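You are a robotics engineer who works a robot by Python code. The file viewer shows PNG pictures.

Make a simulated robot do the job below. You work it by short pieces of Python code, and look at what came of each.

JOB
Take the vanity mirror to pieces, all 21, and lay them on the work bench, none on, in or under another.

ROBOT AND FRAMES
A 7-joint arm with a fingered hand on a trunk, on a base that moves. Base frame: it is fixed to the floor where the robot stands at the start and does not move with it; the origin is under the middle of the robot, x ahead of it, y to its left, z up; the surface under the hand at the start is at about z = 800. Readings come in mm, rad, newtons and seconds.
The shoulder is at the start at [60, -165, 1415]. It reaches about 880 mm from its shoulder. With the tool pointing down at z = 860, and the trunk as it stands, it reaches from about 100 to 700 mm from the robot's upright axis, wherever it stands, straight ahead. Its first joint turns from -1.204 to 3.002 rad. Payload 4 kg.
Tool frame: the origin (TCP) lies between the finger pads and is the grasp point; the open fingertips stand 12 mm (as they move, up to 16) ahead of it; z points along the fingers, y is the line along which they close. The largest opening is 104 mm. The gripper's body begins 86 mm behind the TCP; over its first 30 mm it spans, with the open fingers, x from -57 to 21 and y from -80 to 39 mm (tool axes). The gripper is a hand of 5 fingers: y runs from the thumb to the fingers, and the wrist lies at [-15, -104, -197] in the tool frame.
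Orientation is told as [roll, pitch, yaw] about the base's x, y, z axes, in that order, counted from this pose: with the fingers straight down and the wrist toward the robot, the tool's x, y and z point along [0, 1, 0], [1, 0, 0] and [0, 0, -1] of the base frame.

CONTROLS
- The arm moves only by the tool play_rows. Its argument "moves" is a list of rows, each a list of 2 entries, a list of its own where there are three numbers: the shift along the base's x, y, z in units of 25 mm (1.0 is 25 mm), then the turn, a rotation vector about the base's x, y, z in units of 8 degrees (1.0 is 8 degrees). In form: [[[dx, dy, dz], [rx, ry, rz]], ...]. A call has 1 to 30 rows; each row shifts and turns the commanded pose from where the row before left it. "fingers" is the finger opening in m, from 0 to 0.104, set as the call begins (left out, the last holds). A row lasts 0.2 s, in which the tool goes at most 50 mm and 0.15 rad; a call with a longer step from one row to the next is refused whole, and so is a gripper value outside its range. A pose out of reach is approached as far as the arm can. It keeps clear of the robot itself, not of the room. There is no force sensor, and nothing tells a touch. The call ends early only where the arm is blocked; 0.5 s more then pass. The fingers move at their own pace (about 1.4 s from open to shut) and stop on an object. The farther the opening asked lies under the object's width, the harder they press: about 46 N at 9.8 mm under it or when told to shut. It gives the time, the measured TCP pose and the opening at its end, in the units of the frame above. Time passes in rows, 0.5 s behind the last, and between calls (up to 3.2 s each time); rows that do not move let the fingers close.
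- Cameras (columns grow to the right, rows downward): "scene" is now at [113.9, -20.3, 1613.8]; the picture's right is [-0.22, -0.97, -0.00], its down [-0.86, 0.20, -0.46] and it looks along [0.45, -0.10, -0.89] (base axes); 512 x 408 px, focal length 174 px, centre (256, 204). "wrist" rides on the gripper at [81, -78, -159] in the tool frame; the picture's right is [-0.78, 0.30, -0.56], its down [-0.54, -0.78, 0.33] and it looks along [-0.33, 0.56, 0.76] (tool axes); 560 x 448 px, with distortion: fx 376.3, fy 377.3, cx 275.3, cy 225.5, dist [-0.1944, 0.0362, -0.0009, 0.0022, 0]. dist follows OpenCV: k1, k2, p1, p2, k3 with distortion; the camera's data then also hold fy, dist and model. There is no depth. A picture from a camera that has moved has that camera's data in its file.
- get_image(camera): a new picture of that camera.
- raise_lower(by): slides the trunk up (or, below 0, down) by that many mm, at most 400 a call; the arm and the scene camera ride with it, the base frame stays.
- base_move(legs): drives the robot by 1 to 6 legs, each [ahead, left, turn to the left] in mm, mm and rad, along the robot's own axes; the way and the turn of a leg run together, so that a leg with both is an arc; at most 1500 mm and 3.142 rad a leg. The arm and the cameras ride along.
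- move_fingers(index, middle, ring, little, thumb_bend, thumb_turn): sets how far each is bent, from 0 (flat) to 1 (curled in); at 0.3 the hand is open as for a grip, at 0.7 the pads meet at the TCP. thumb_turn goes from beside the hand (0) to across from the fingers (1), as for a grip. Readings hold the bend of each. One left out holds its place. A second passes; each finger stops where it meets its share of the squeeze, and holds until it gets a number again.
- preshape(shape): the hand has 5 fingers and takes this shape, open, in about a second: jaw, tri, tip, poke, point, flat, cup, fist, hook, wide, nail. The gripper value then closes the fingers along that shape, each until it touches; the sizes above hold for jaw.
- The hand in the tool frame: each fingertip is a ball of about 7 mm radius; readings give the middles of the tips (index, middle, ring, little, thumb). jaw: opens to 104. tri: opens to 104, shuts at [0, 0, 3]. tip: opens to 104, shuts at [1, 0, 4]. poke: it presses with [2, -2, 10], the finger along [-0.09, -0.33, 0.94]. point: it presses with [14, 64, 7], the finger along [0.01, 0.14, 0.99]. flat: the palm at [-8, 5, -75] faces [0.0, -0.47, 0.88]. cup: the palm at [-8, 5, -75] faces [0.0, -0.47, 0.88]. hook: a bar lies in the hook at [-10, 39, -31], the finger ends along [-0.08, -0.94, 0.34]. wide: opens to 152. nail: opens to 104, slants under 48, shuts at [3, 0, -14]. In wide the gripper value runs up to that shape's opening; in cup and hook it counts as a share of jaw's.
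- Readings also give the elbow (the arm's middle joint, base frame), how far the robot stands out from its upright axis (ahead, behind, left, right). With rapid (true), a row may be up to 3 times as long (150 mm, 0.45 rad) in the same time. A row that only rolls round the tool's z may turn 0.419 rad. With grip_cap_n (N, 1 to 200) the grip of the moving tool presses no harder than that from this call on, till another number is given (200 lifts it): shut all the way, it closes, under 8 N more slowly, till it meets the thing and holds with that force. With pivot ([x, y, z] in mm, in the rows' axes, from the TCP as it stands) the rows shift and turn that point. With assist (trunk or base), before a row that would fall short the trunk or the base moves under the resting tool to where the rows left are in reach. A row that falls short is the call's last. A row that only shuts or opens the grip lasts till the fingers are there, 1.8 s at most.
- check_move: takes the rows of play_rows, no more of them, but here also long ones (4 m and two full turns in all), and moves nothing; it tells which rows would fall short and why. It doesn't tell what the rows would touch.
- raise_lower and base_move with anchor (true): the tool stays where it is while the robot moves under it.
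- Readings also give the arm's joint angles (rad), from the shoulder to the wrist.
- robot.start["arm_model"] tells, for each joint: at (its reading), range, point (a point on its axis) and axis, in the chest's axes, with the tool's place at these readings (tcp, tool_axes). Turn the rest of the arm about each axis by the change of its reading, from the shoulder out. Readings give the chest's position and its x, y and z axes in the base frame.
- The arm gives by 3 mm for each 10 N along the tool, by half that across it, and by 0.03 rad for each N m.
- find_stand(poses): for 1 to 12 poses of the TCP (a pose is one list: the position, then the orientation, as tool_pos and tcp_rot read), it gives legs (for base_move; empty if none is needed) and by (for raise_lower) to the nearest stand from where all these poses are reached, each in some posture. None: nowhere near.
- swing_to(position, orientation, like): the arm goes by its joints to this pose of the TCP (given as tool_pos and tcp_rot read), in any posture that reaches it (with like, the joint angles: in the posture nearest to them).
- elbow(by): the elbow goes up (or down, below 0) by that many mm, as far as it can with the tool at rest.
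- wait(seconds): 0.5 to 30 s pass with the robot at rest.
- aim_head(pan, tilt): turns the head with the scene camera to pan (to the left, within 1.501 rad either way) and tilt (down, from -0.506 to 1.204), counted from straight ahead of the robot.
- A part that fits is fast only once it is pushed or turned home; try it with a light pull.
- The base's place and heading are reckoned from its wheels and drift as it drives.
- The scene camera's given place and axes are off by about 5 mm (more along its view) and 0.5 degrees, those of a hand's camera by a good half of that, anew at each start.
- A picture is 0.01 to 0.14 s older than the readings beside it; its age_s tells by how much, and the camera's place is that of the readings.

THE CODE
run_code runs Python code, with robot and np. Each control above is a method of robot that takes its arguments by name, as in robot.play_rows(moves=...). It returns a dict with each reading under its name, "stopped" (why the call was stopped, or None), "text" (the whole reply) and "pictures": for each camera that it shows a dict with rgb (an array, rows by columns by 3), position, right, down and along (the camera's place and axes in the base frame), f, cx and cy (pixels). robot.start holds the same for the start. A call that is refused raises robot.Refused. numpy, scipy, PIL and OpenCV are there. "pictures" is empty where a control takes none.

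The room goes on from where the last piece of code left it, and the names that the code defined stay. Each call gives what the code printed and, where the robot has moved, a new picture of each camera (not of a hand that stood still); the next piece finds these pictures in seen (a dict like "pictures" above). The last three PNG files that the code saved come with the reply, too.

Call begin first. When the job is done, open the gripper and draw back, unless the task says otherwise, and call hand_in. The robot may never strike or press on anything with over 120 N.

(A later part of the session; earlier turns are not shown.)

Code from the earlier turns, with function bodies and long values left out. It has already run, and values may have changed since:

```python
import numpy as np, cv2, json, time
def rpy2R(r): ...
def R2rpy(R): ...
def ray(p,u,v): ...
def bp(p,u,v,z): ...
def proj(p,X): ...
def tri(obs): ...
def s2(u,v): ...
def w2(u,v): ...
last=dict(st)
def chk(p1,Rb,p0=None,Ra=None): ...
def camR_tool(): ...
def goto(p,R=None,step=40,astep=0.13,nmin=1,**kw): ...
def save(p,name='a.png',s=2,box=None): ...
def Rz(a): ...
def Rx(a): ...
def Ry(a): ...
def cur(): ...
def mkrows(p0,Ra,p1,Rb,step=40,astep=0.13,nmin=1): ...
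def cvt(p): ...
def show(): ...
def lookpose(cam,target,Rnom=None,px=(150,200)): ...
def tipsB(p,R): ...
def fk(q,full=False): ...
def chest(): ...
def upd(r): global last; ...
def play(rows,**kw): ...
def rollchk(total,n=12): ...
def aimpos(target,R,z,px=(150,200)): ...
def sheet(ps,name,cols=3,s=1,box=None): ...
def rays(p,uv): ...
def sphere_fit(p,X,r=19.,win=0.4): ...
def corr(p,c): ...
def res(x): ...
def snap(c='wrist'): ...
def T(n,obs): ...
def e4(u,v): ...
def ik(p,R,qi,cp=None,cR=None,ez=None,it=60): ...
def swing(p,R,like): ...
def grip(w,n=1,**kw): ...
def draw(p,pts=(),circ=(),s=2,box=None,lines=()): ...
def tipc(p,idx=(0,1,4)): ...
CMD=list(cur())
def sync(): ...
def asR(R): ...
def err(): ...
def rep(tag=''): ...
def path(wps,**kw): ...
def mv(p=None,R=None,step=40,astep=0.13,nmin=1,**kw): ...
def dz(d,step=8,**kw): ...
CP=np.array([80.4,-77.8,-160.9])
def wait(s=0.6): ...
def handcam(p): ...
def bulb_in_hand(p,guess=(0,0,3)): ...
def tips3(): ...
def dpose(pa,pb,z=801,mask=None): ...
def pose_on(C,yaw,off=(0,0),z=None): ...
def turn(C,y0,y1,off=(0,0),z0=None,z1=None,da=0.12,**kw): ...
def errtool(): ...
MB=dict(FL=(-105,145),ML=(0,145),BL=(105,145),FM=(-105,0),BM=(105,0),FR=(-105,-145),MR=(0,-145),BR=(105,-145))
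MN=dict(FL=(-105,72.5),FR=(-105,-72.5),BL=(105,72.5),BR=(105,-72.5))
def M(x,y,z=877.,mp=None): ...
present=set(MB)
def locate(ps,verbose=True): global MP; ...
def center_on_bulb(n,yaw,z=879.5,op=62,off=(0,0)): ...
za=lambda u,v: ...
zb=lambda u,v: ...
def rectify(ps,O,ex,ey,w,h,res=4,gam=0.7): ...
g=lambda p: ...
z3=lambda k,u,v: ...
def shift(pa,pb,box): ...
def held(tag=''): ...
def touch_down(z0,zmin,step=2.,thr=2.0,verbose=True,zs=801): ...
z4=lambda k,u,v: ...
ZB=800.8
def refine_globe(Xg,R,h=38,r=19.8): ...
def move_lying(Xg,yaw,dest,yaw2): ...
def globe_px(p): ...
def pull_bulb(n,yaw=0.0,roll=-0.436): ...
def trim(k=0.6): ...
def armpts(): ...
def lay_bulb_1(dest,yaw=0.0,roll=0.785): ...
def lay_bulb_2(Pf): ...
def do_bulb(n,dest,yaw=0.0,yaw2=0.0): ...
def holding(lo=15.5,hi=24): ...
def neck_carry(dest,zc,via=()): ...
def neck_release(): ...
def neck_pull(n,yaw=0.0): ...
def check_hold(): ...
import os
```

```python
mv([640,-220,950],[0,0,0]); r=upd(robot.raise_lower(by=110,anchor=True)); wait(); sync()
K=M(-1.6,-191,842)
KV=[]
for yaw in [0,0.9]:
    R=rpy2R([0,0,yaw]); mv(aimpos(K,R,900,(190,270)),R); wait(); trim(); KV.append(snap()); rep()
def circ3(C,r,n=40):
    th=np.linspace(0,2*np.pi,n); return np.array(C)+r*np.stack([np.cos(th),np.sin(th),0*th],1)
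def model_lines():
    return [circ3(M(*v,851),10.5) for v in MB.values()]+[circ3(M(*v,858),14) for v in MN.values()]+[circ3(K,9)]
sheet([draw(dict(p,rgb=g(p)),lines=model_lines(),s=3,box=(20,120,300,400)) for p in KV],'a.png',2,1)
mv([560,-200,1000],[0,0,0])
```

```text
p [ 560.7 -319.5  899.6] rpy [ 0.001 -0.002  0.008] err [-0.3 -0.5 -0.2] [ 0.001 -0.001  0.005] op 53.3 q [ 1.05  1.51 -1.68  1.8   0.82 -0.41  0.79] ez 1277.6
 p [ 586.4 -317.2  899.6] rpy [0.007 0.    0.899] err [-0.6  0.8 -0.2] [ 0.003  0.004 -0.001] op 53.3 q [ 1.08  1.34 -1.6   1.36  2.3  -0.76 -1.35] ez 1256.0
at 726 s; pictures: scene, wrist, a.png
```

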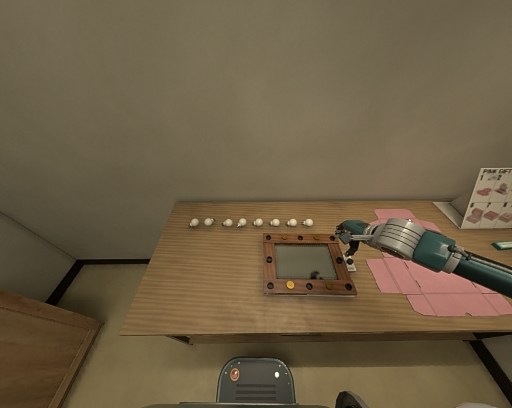

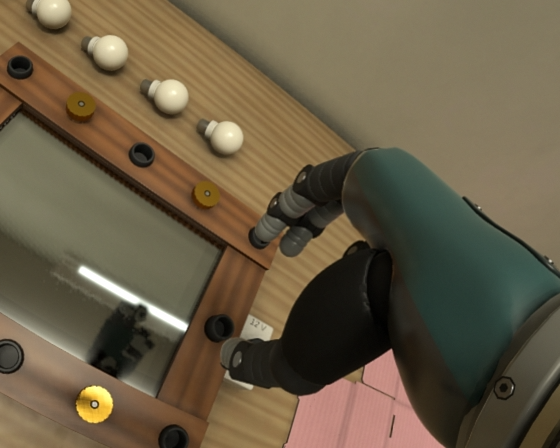

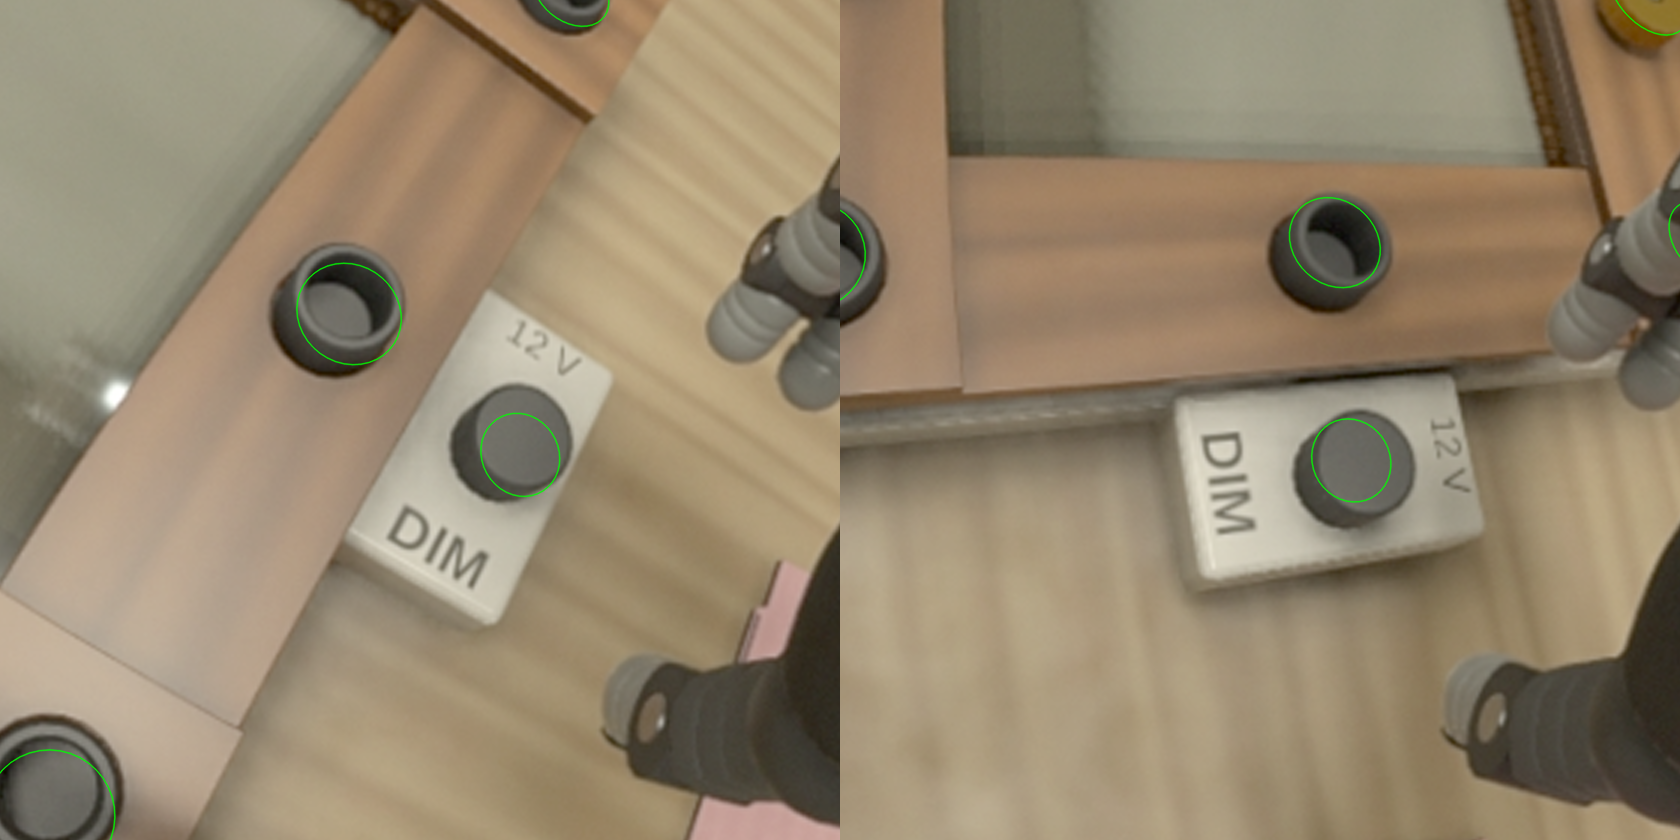

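```python
z5=lambda k,u,v:(20+(u-840*k+.5)/3-.5,120+(v+.5)/3-.5)
K=T('knob',[(KV[0],*z5(0,524,432)),(KV[1],*z5(1,1364,460))])
T('sock',[(KV[0],*z5(0,347,296)),(KV[1],*z5(1,1338,240))]); print(M(0,-145))
T('housing',[(KV[0],*z5(0,611,374)),(KV[1],*z5(1,1481,523))])
T('short rail top',[(KV[0],*z5(0,588,124)),(KV[1],*z5(1,1628,348))]); T('long rail top',[(KV[0],*z5(0,242,732)),(KV[1],*z5(1,961,386))])
mv([K[0],K[1],880],[0,0,0],fingers=0.042); wait(); trim(); mv([K[0],K[1],862],step=10); wait(); rep()
p=snap(); h=handcam(p); gg=CMD[1].T@(np.array([K[0],K[1],842])-CMD[0])
def hand_overlay(p,circles=(),pts=(),s=5,box=(180,220,340,380),lines=()):
    h=handcam(dict(p,rgb=g(p)))
    return draw(h,pts=pts,lines=[circ3(c,r) for c,r in circles]+list(lines),s=s,box=box)
save(hand_overlay(p,[(gg,10.5)],[gg]),'a.png',1); print(gg)
```

```text
knob [ 581.4 -291.3  837.4] [array([-0.7,  1.1]), array([ 1.3, -0.3])]
sock [ 581.7 -243.7  847.1] [array([-0.8,  1.3]), array([ 1.3, -0.3])]
[ 578.12  -245.699  877.   ]
housing [ 614.1 -308.4  822.5] [array([-0.2,  0.4]), array([ 0.4, -0.1])]
short rail top [ 665.3 -271.4  832.4] [array([-0.7,  1. ]), array([ 1.1, -0.3])]
long rail top [ 500.2 -267.1  840.1] [array([-0.5,  0.8]), array([ 0.9, -0.1])]
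 p [ 581.1 -290.2  861. ] rpy [0.    0.01  0.001] err [-0.2  1.1 -1. ] [-0.     0.007  0.001] op 43.0 q [ 1.05  1.37 -1.74  1.73  0.62 -0.42  1.02] ez 1257.2
[ 0.     0.065 20.   ]
at 729 s; pictures: scene, wrist, a.png
```

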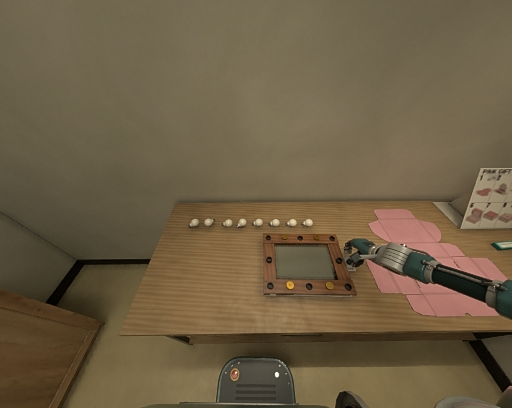

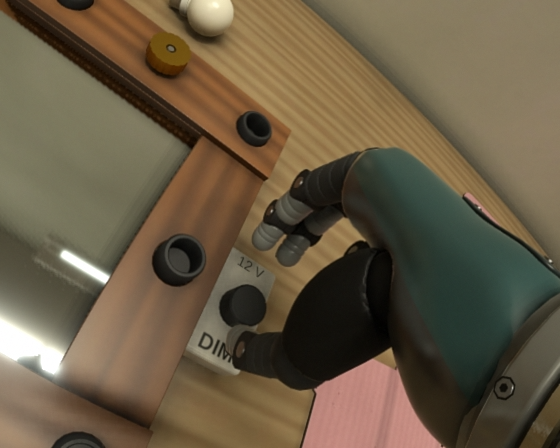

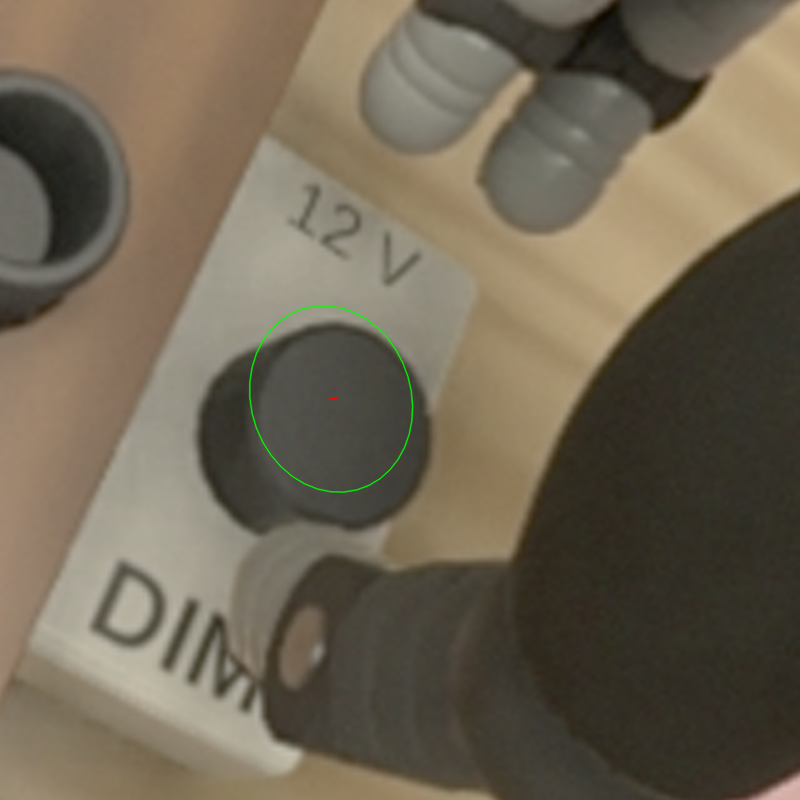

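```python
c=CMD[0]+CMD[1]@np.array([-3.2,-1.2,0]); mv([c[0],c[1],838.3],step=6); wait(); rep(); e0=errtool()[0]
Pq=[snap()]
grip(28,grip_cap_n=12); grip(15,n=2,grip_cap_n=12); wait(); print(errtool()[0]-e0,tips3(),last['opening']); Pq.append(snap()); print(dpose(Pq[0],Pq[1],838))
sheet([hand_overlay(p,[((0,0,-3.5),11.3)],s=4) for p in Pq],'a.png',2,1)
```

```text
p [ 580.5 -294.9  839. ] rpy [0.    0.01  0.001] err [ 0.3 -0.4  0.7] [-0.     0.007  0.001] op 43.0 q [ 0.99  1.33 -1.73  1.68  0.55 -0.38  1.09] ez 1250.5
[ 0.3 -1.   0.7] [[8.6, 14.2, 3.7], [-9.9, 15.2, 3.0], [1.5, -16.6, 1.6]] 19.7
(array([-0.54,  0.16, -1.31]), array([ 0.1, -1.4,  0.4]))
at 734 s; pictures: scene, wrist, a.png
```

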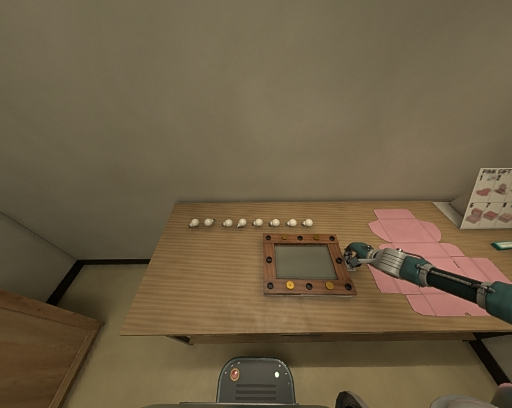

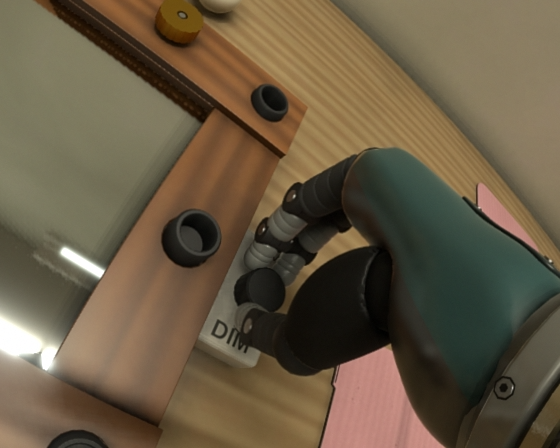

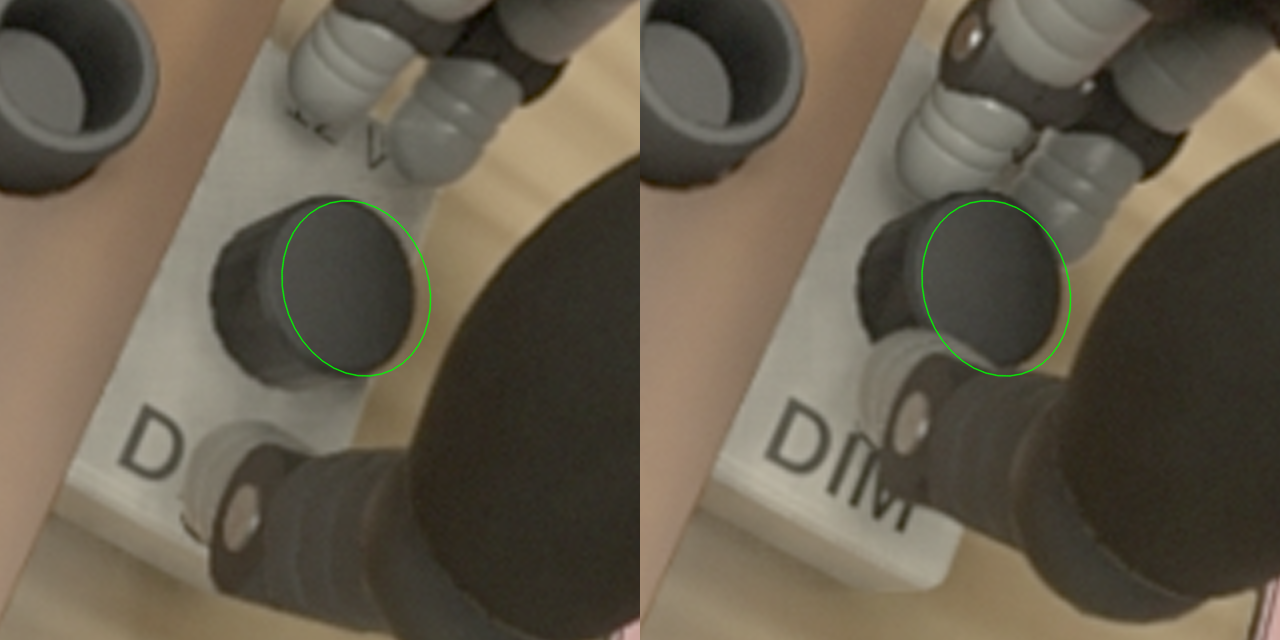

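```python
def pull_steps(n=4,d=2.5,box=(170,210,345,385),name='a.png'):
    z0=last['tool_pos'][2]; Pq=[]
    for k in range(n):
        dz(d); Pq.append(snap()); dd=last['tool_pos'][2]-z0; print(k,round(dd,1),errtool(),tips3(),last['opening'])
    sheet([g(p) for p in Pq],name,4,2.5,box)
pull_steps(3)
```

```text
0 1.2 (array([ 1.4, -1.2,  1.3]), np.float64(2.6)) [[8.6, 14.2, 3.7], [-9.9, 15.2, 3.0], [1.5, -16.6, 1.6]] 19.6
1 1.9 (array([ 1.8, -2.1,  3.1]), np.float64(2.6)) [[8.6, 14.2, 3.7], [-9.9, 15.2, 3.0], [0.0, -17.1, 3.0]] 19.2
2 8.8 (array([ 0.7, -1.6, -1.3]), np.float64(0.6)) [[6.8, 12.2, 2.1], [-9.4, 12.8, 2.5], [-0.7, -11.4, 1.2]] 18.1
at 736 s; pictures: scene, wrist, a.png
```

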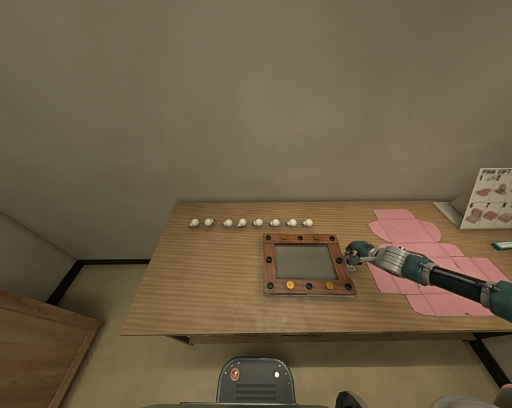

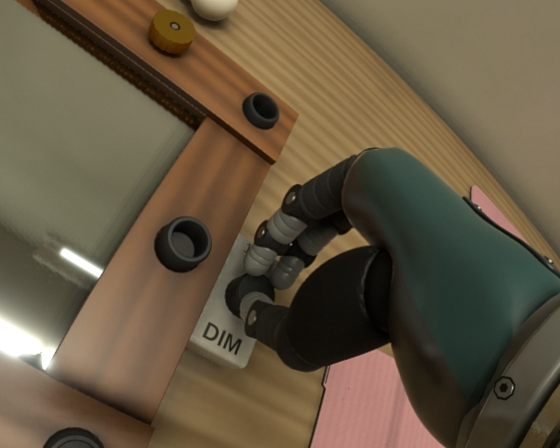

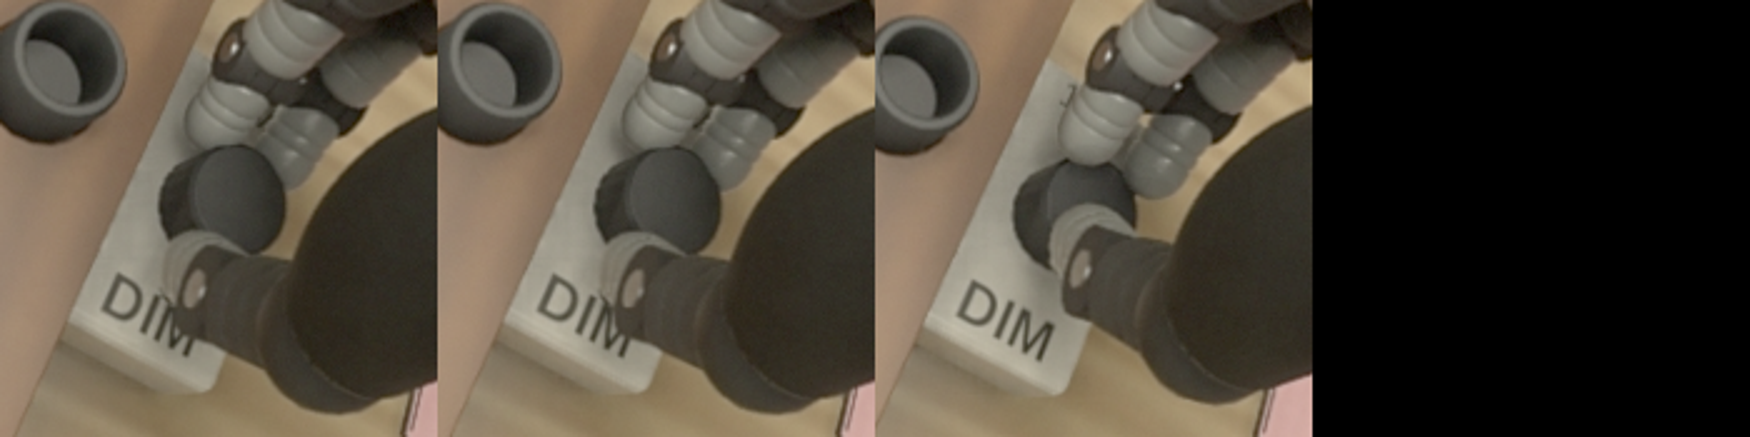

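```python
grip(40); mv([CMD[0][0]+0.3,CMD[0][1]+0.8,838],step=4); wait(); ref=snap(); z0=CMD[0][2]
for z in [836.5,835,833.5,832]:
    mv([CMD[0][0],CMD[0][1],z],step=3); p=snap(); d=dpose(ref,p,838)[0]; print(z,last['tool_pos'][2],d,tips3())
    if d[2]-(z-z0)>1.3: break
save(hand_overlay(p,[((0,0,-3.5),11.3)],s=4),'a.png',1)
```

```text
836.5 836.0 [ 0.51 -0.27 -0.94] [[8.9, 26.8, 3.8], [-9.4, 27.1, 3.8], [0.3, -28.2, 2.7]]
835 835.4 [ 1.23  0.45 -2.56] [[8.9, 26.8, 3.8], [-9.4, 27.1, 3.8], [0.3, -28.2, 2.7]]
833.5 835.3 [ 1.48  0.48 -2.63] [[8.5, 27.3, 4.0], [-9.4, 27.1, 3.8], [0.3, -28.2, 2.7]]
at 741 s; pictures: scene, wrist, a.png
```

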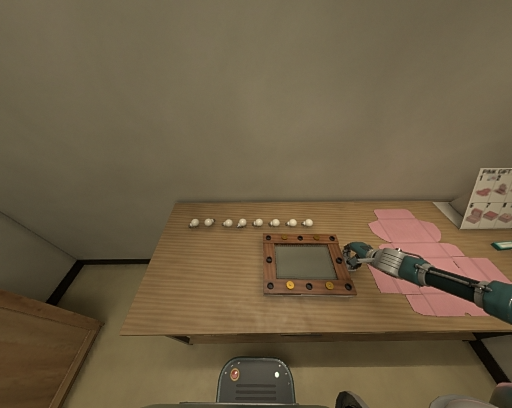

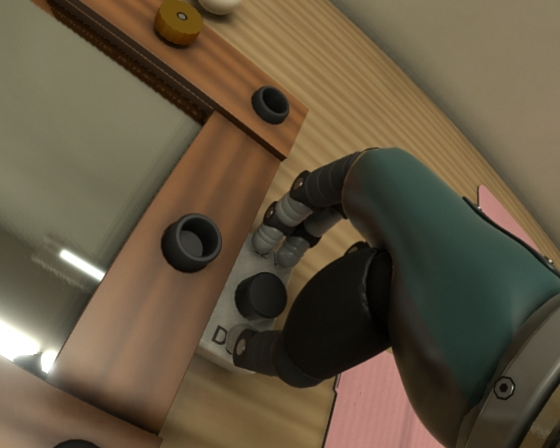

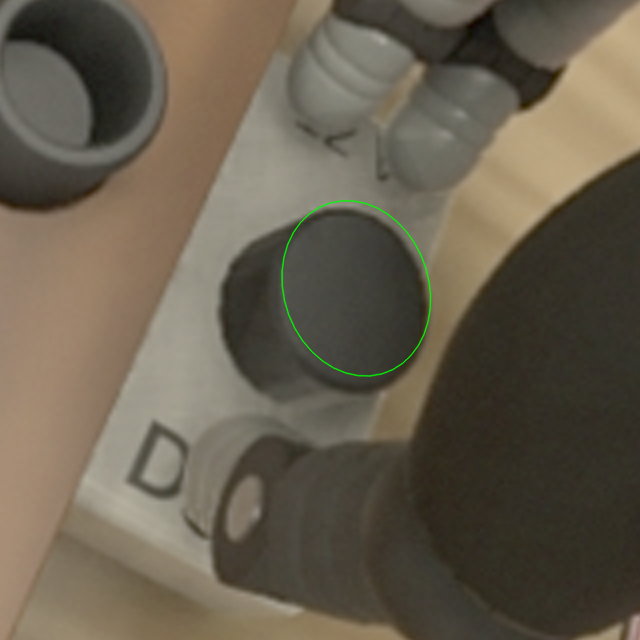

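```python
mv([CMD[0][0]-1.0,CMD[0][1],835.8],step=3); grip(28,grip_cap_n=24); grip(12,n=2,grip_cap_n=24); wait(); print(errtool(),tips3(),last['opening'])
pull_steps(3)
```

```text
(array([ 1.1, -1.8,  0.8]), np.float64(1.6)) [[8.5, 12.7, 1.9], [-9.4, 15.7, 2.6], [0.7, -14.7, 1.2]] 19.5
0 0.3 (array([ 1.1, -1.9,  3. ]), np.float64(2.6)) [[8.2, 14.2, 2.1], [-9.8, 16.6, 3.0], [0.7, -14.7, 1.2]] 19.4
1 1.2 (array([ 1. , -2.1,  4.6]), np.float64(1.6)) [[8.2, 14.2, 2.1], [-9.8, 16.6, 3.0], [0.7, -14.7, 1.2]] 19.4
2 6.7 (array([ 0.2, -1.5,  1.6]), np.float64(3.6)) [[8.1, 13.9, 2.9], [-9.8, 16.6, 3.0], [1.3, -14.3, 2.0]] 19.3
at 745 s; pictures: scene, wrist, a.png
```

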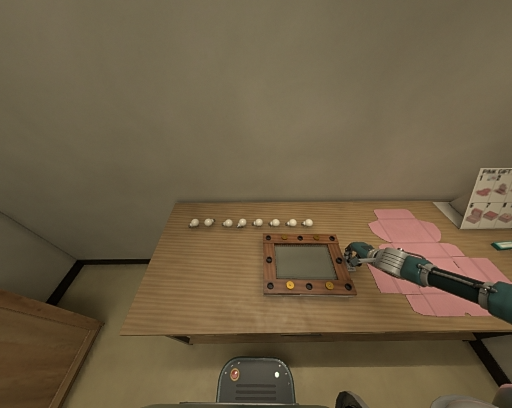

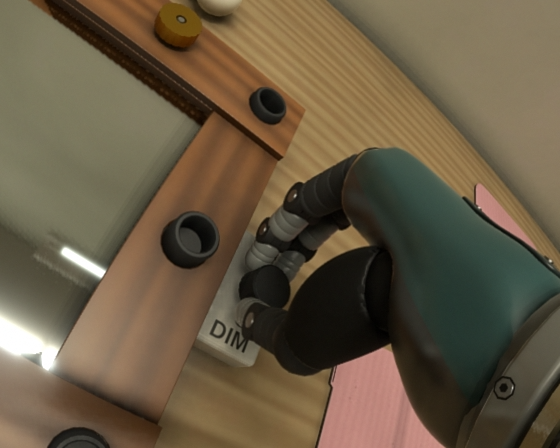

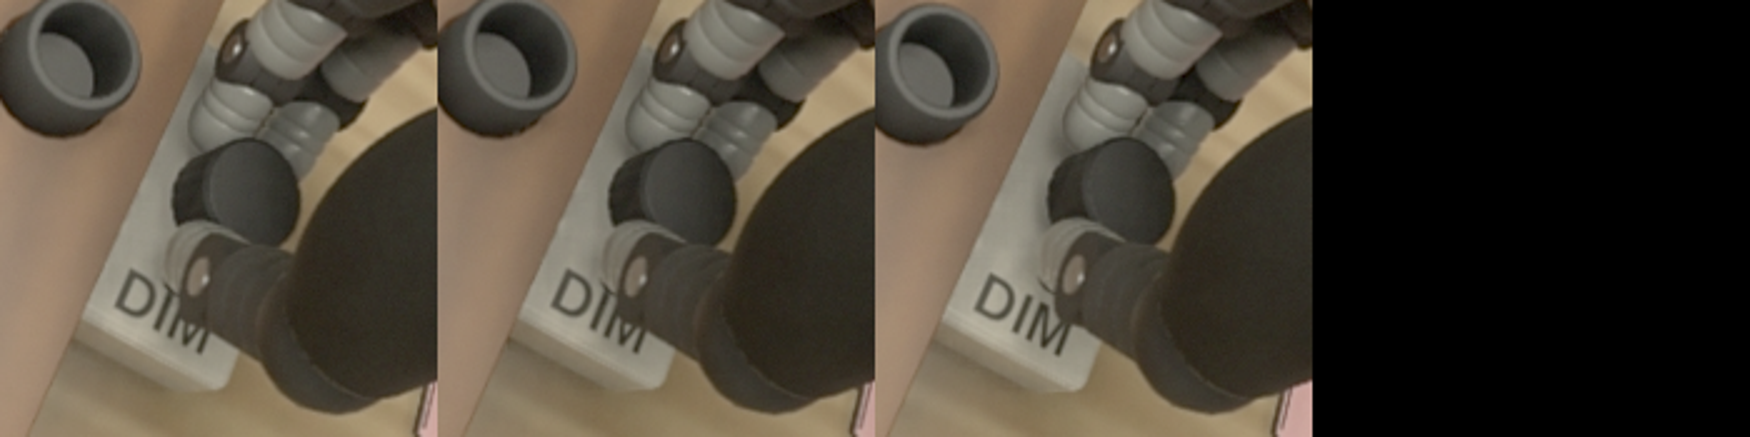

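```python
grip(16,grip_cap_n=7); Pq=[snap()]; print(tips3(),last['opening'])
dz(12,step=3); Pq.append(snap()); print(tips3(),last['opening'])
mv([660,-335,CMD[0][2]],step=14); Pq.append(snap()); print(tips3(),last['opening'])
mv([690,-340,ZB+20],step=10); wait(); trim(); Pq.append(snap()); print(tips3(),last['opening']); rep()
sheet([g(p) for p in Pq],'a.png',4,2.3,(150,200,345,390))
```

```text
[[8.3, 14.6, 3.0], [-8.8, 17.7, 3.2], [-0.1, -16.1, 2.4]] 21.5
[[9.3, 15.5, 2.3], [-8.0, 17.5, 2.7], [-0.1, -16.1, 2.4]] 22.3
[[7.9, 15.4, 3.1], [-8.5, 16.9, 3.6], [0.7, -15.9, 2.4]] 20.7
[[7.9, 15.4, 3.1], [-8.5, 16.9, 3.6], [-0.5, -16.4, 2.6]] 20.1
 p [ 691.6 -339.9  821.6] rpy [-0.     0.004 -0.   ] err [0.6 0.  0.3] [ 0.  0. -0.] op 20.1 q [ 1.23  1.03 -2.    1.13  1.49 -0.2   0.29] ez 1231.4
at 752 s; pictures: scene, wrist, a.png
```

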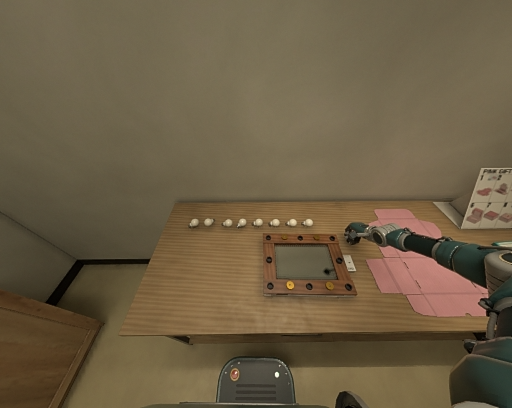

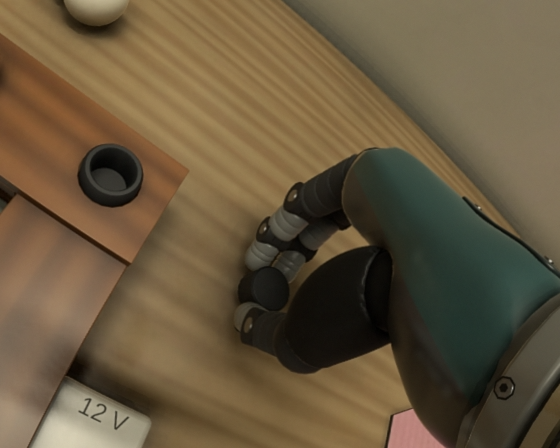

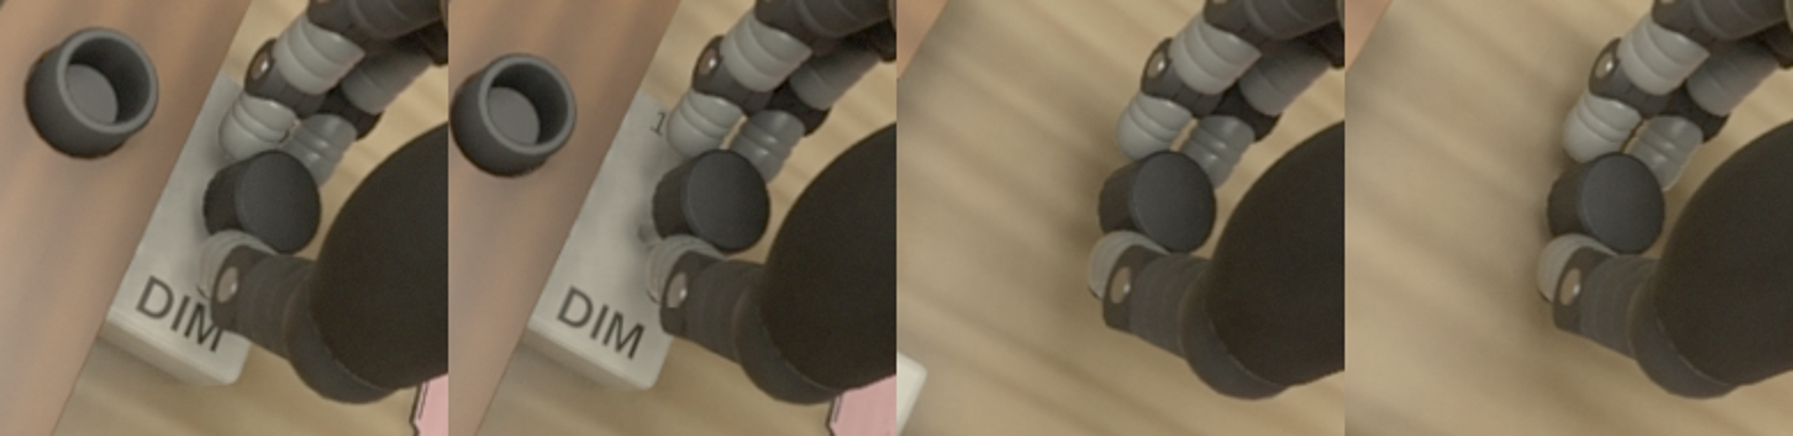

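```python
mv([CMD[0][0],CMD[0][1],ZB+11],step=3); wait(); rep()
grip(28); grip(42); dz(70,step=14); wait(); A=snap()
N=M(*MN['BR'],858)
mv([N[0],N[1],910],[0,0,-0.3],fingers=0.046); wait(); trim(); mv([N[0],N[1],884],step=10); wait(); rep(); B=snap()
gg=CMD[1].T@(N-CMD[0])
save(hand_overlay(B,[(gg,14)],[gg]),'a.png',1); save(g(A),'b.png',2,(60,160,360,420))
```

```text
p [ 691.7 -340.3  813. ] rpy [0.    0.004 0.002] err [ 0.8 -0.4  1.2] [0.    0.    0.002] op 19.7 q [ 1.2   1.02 -1.99  1.1   1.54 -0.19  0.24] ez 1225.1
 p [ 685.  -175.6  883.4] rpy [-0.     0.002 -0.3  ] err [ 0.3 -0.1 -0.6] [0.    0.001 0.   ] op 45.1 q [ 1.27  0.98 -1.84  1.67  0.58 -0.89  1.5 ] ez 1236.7
at 763 s; pictures: scene, wrist, a.png, b.png
```

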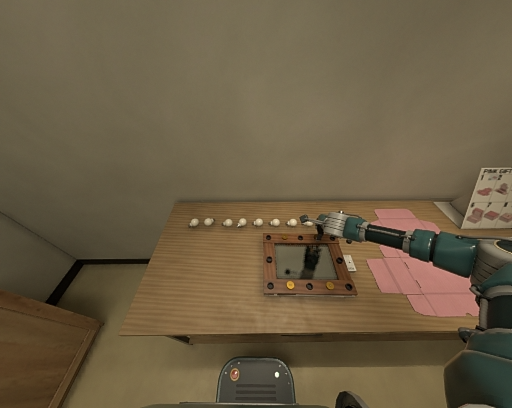

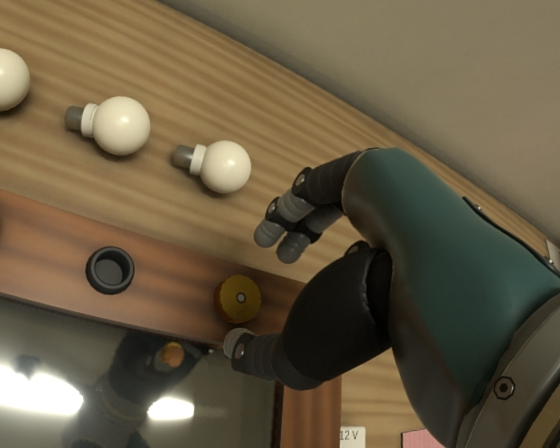

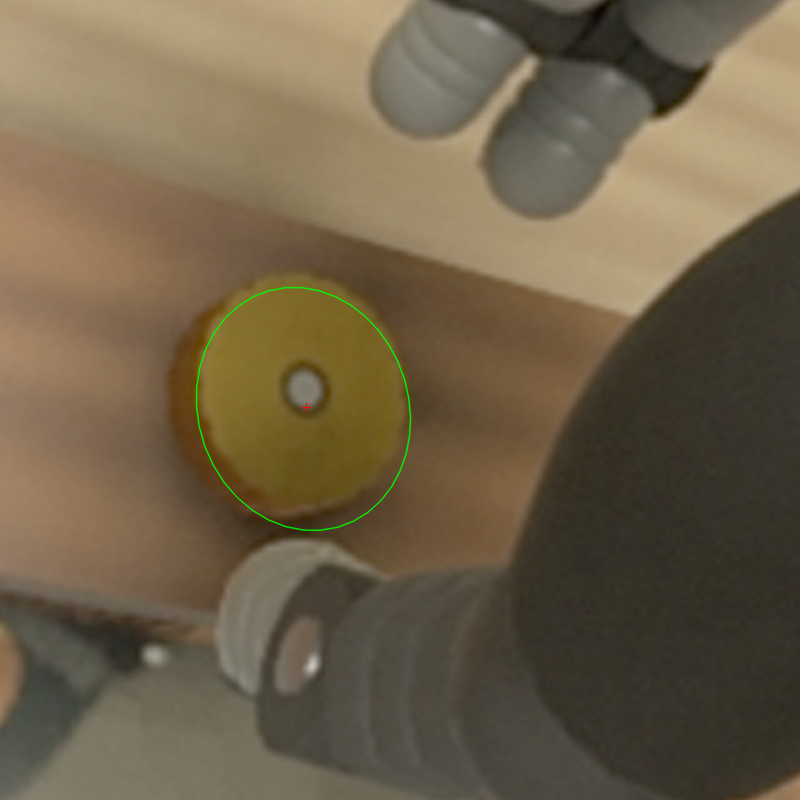

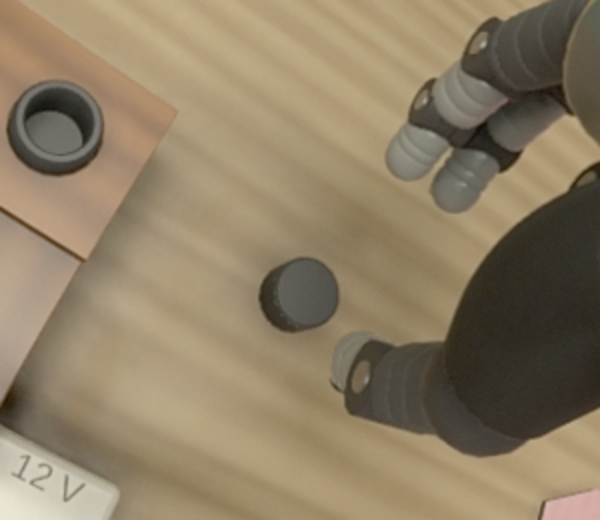

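```python
def find_stud(p,uv,win=14):
    im=p['rgb'].astype(float); s=4
    u0,v0=int(uv[0])-win-8,int(uv[1])-win-8
    c=cv2.resize(im[v0:v0+2*win+17,u0:u0+2*win+17],None,fx=s,fy=s,interpolation=cv2.INTER_CUBIC)
    yy,xx=np.mgrid[-28:29,-28:29]/s; rr=np.hypot(xx,yy)
    k1=(rr<2.6)/(rr<2.6).sum(); k2=((rr>3.7)&(rr<5.2))/((rr>3.7)&(rr<5.2)).sum()
    sc=cv2.filter2D(np.log(c[...,2]+15),-1,k1-k2)+cv2.filter2D(np.log(c[...,1]+15),-1,k1-k2)
    sc[:32]=sc[-32:]=-9; sc[:,:32]=sc[:,-32:]=-9
    j,i=np.unravel_index(sc.argmax(),sc.shape)
    return np.array([u0+(i+.5)/s-.5,v0+(j+.5)/s-.5]),sc.max()
ZN=856.5; ZR=842.5
def stud_rel(p,Xg):
    h=handcam(p); gg=CMD[1].T@(np.array(Xg)-CMD[0]); uv,sc=find_stud(p,proj(h,gg)[0])
    d=CMD[1]@ray(h,*uv); c=CMD[0]+CMD[1]@CP; X=c+d*(Xg[2]-c[2])/d[2]
    return X,uv,sc
N[2]=ZN; N1,uv,sc=stud_rel(B,N); print(N1,uv,sc)
mv([N1[0],N1[1],858],step=8); wait(); ref=snap(); z0=858
print(stud_rel(ref,N1))
for z in [856,854.5,853,851.5,850]:
    mv([N1[0],N1[1],z],step=3); p=snap(); d=dpose(ref,p,815)[0]; print(z,last['tool_pos'][2],d)
    if d[2]-(z-z0)>1.3: break
save(hand_overlay(p,[((0,0,-3.5),14)],s=4),'a.png',1)
```

```text
[ 687.144 -175.96   856.5  ] [240.625 297.375] 1.9090023596651502
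(array([ 688.417, -175.572,  856.5  ]), array([263.375, 290.625]), np.float64(1.3499715347447077))
856 853.2 [ 0.24  0.52 -2.43]
854.5 854.5 [ 0.19  0.25 -2.85]
853 854.0 [ 0.7   0.33 -3.07]
at 767 s; pictures: scene, wrist, a.png
```

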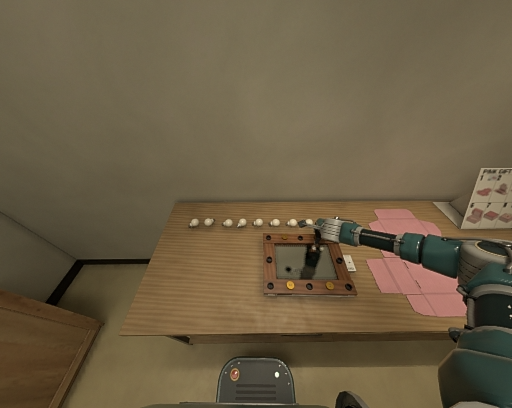

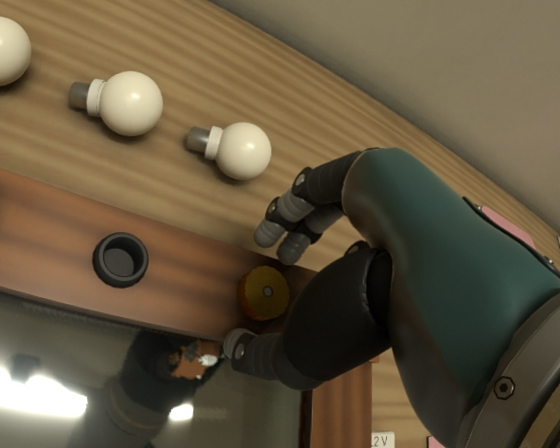

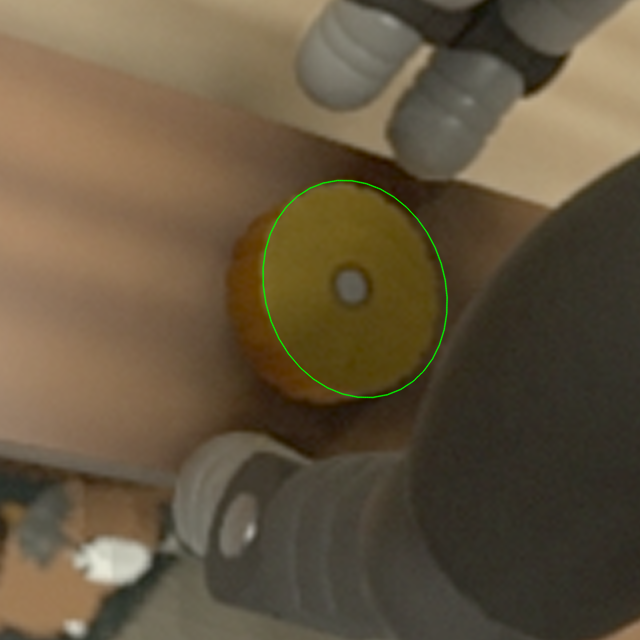

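```python
mv([N1[0]+0.5,N1[1],855.5],step=3); grip(34,grip_cap_n=22); grip(20,n=2,grip_cap_n=22); wait(); print(errtool(),tips3(),last['opening'])
pull_steps(2)
```

```text
(array([ 0.2, -3.6,  0.6]), np.float64(2.0)) [[8.7, 15.4, 4.6], [-9.2, 16.8, 3.3], [-0.3, -18.7, 2.6]] 22.7
0 -0.3 (array([ 0.4, -1.9,  3.4]), np.float64(2.0)) [[9.0, 14.6, 4.0], [-8.8, 18.2, 3.3], [0.6, -17.8, 2.2]] 20.4
1 3.7 (array([ 0.3, -0.5,  1.9]), np.float64(2.0)) [[8.5, 15.8, 3.2], [-8.8, 18.2, 3.3], [0.6, -17.8, 2.2]] 20.5
at 771 s; pictures: scene, wrist, a.png
```

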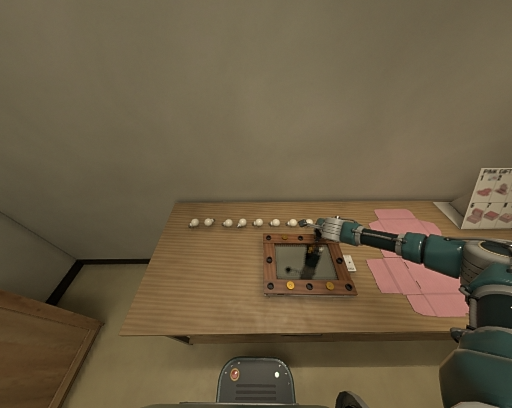

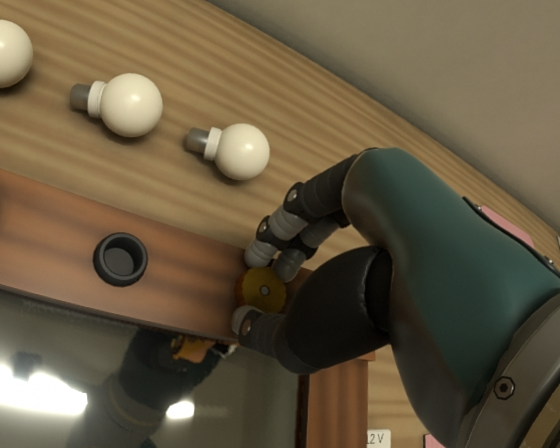

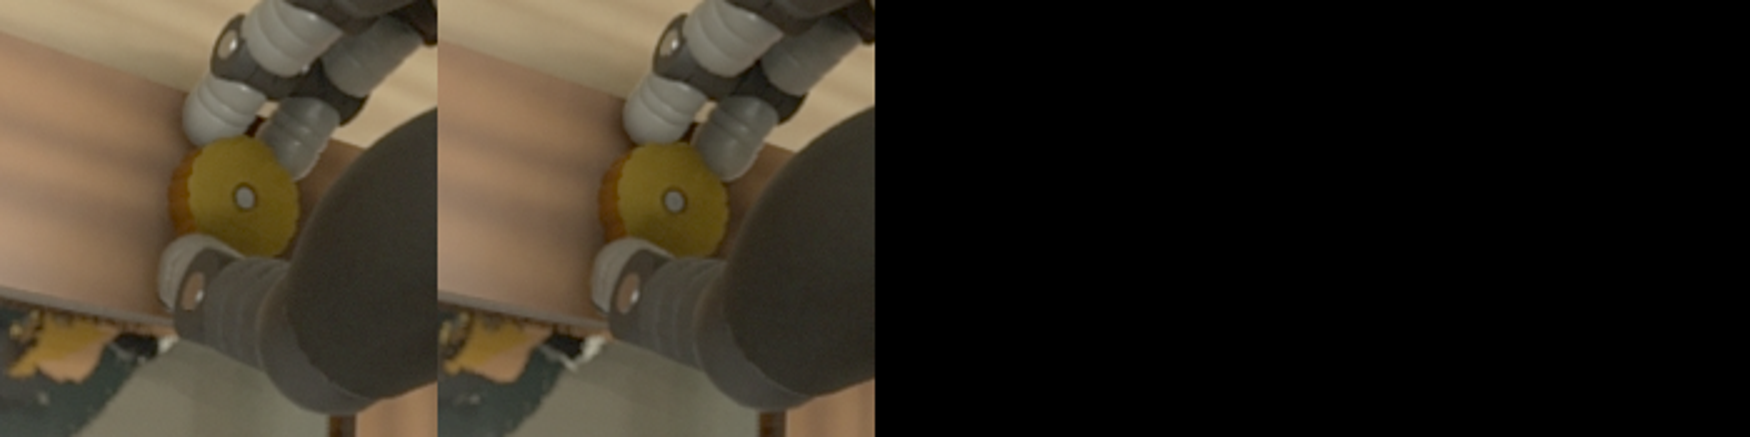

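```python
grip(42); mv([N1[0]+0.5,N1[1],855.5],[0,0,-0.5],step=3); wait(); trim(0.0)
print(rollchk(2.2))
p=snap(); X,uv,sc=stud_rel(p,N1); print(X,uv,sc); rep()
CN=np.array([CMD[0][0],CMD[0][1],856])
grip(30,grip_cap_n=20); grip(16,n=2,grip_cap_n=20); wait(); Pq=[snap()]; print(errtool(),tips3(),last['opening'])
for a,b in [(-0.5,-0.38),(-0.38,-0.26),(-0.26,0.1),(0.1,0.5),(0.5,1.0)]:
    turn(CN,a,b,(0,0),855.5,855.5,da=0.1); p=snap(); Pq.append(p); print(b,errtool(),tips3(),last['opening'],find_stud(p,(266,290))[0])
sheet([g(p) for p in Pq],'a.png',3,5,(215,235,325,345))
```

```text
every row is in reach
[ 688.75  -175.435  856.5  ] [265.375 290.125] 1.1390734471507502
 p [ 686.9 -176.1  854.2] rpy [-0.006  0.001 -0.5  ] err [-0.7 -0.1 -1.3] [-0.005  0.004  0.   ] op 42.2 q [ 1.2   0.89 -1.81  1.59  0.54 -1.01  1.69] ez 1217.9
(array([-0.8, -0.9,  0.4]), np.float64(2.0)) [[9.4, 14.1, 2.7], [-9.3, 15.9, 4.1], [-0.8, -18.3, 3.3]] 18.5
-0.38 (array([-0.7, -0.8,  0.4]), np.float64(-1.0)) [[9.4, 14.1, 2.7], [-9.3, 15.9, 4.1], [1.1, -17.9, 2.2]] 19.2 [265.875 290.125]
-0.26 (array([-0.3, -1.1,  0.5]), np.float64(-2.0)) [[8.3, 13.8, 3.8], [-9.3, 15.9, 4.1], [1.1, -17.9, 2.2]] 18.6 [266.375 290.125]
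0.1 (array([ 0.6, -1.4,  0.5]), np.float64(-1.0)) [[8.3, 13.8, 3.8], [-9.3, 15.9, 4.1], [0.4, -19.1, 2.8]] 18.8 [266.375 290.875]
0.5 (array([ 0.6, -1.6,  0.4]), np.float64(6.0)) [[8.7, 13.2, 3.0], [-7.9, 15.8, 4.2], [0.4, -19.1, 2.8]] 18.6 [264.875 290.375]
1.0 (array([ 2.4, -1.7,  0.8]), np.float64(0.0)) [[8.7, 13.2, 3.0], [-9.1, 15.9, 3.7], [-0.6, -18.6, 3.7]] 19.5 [265.625 289.125]
at 783 s; pictures: scene, wrist, a.png
```

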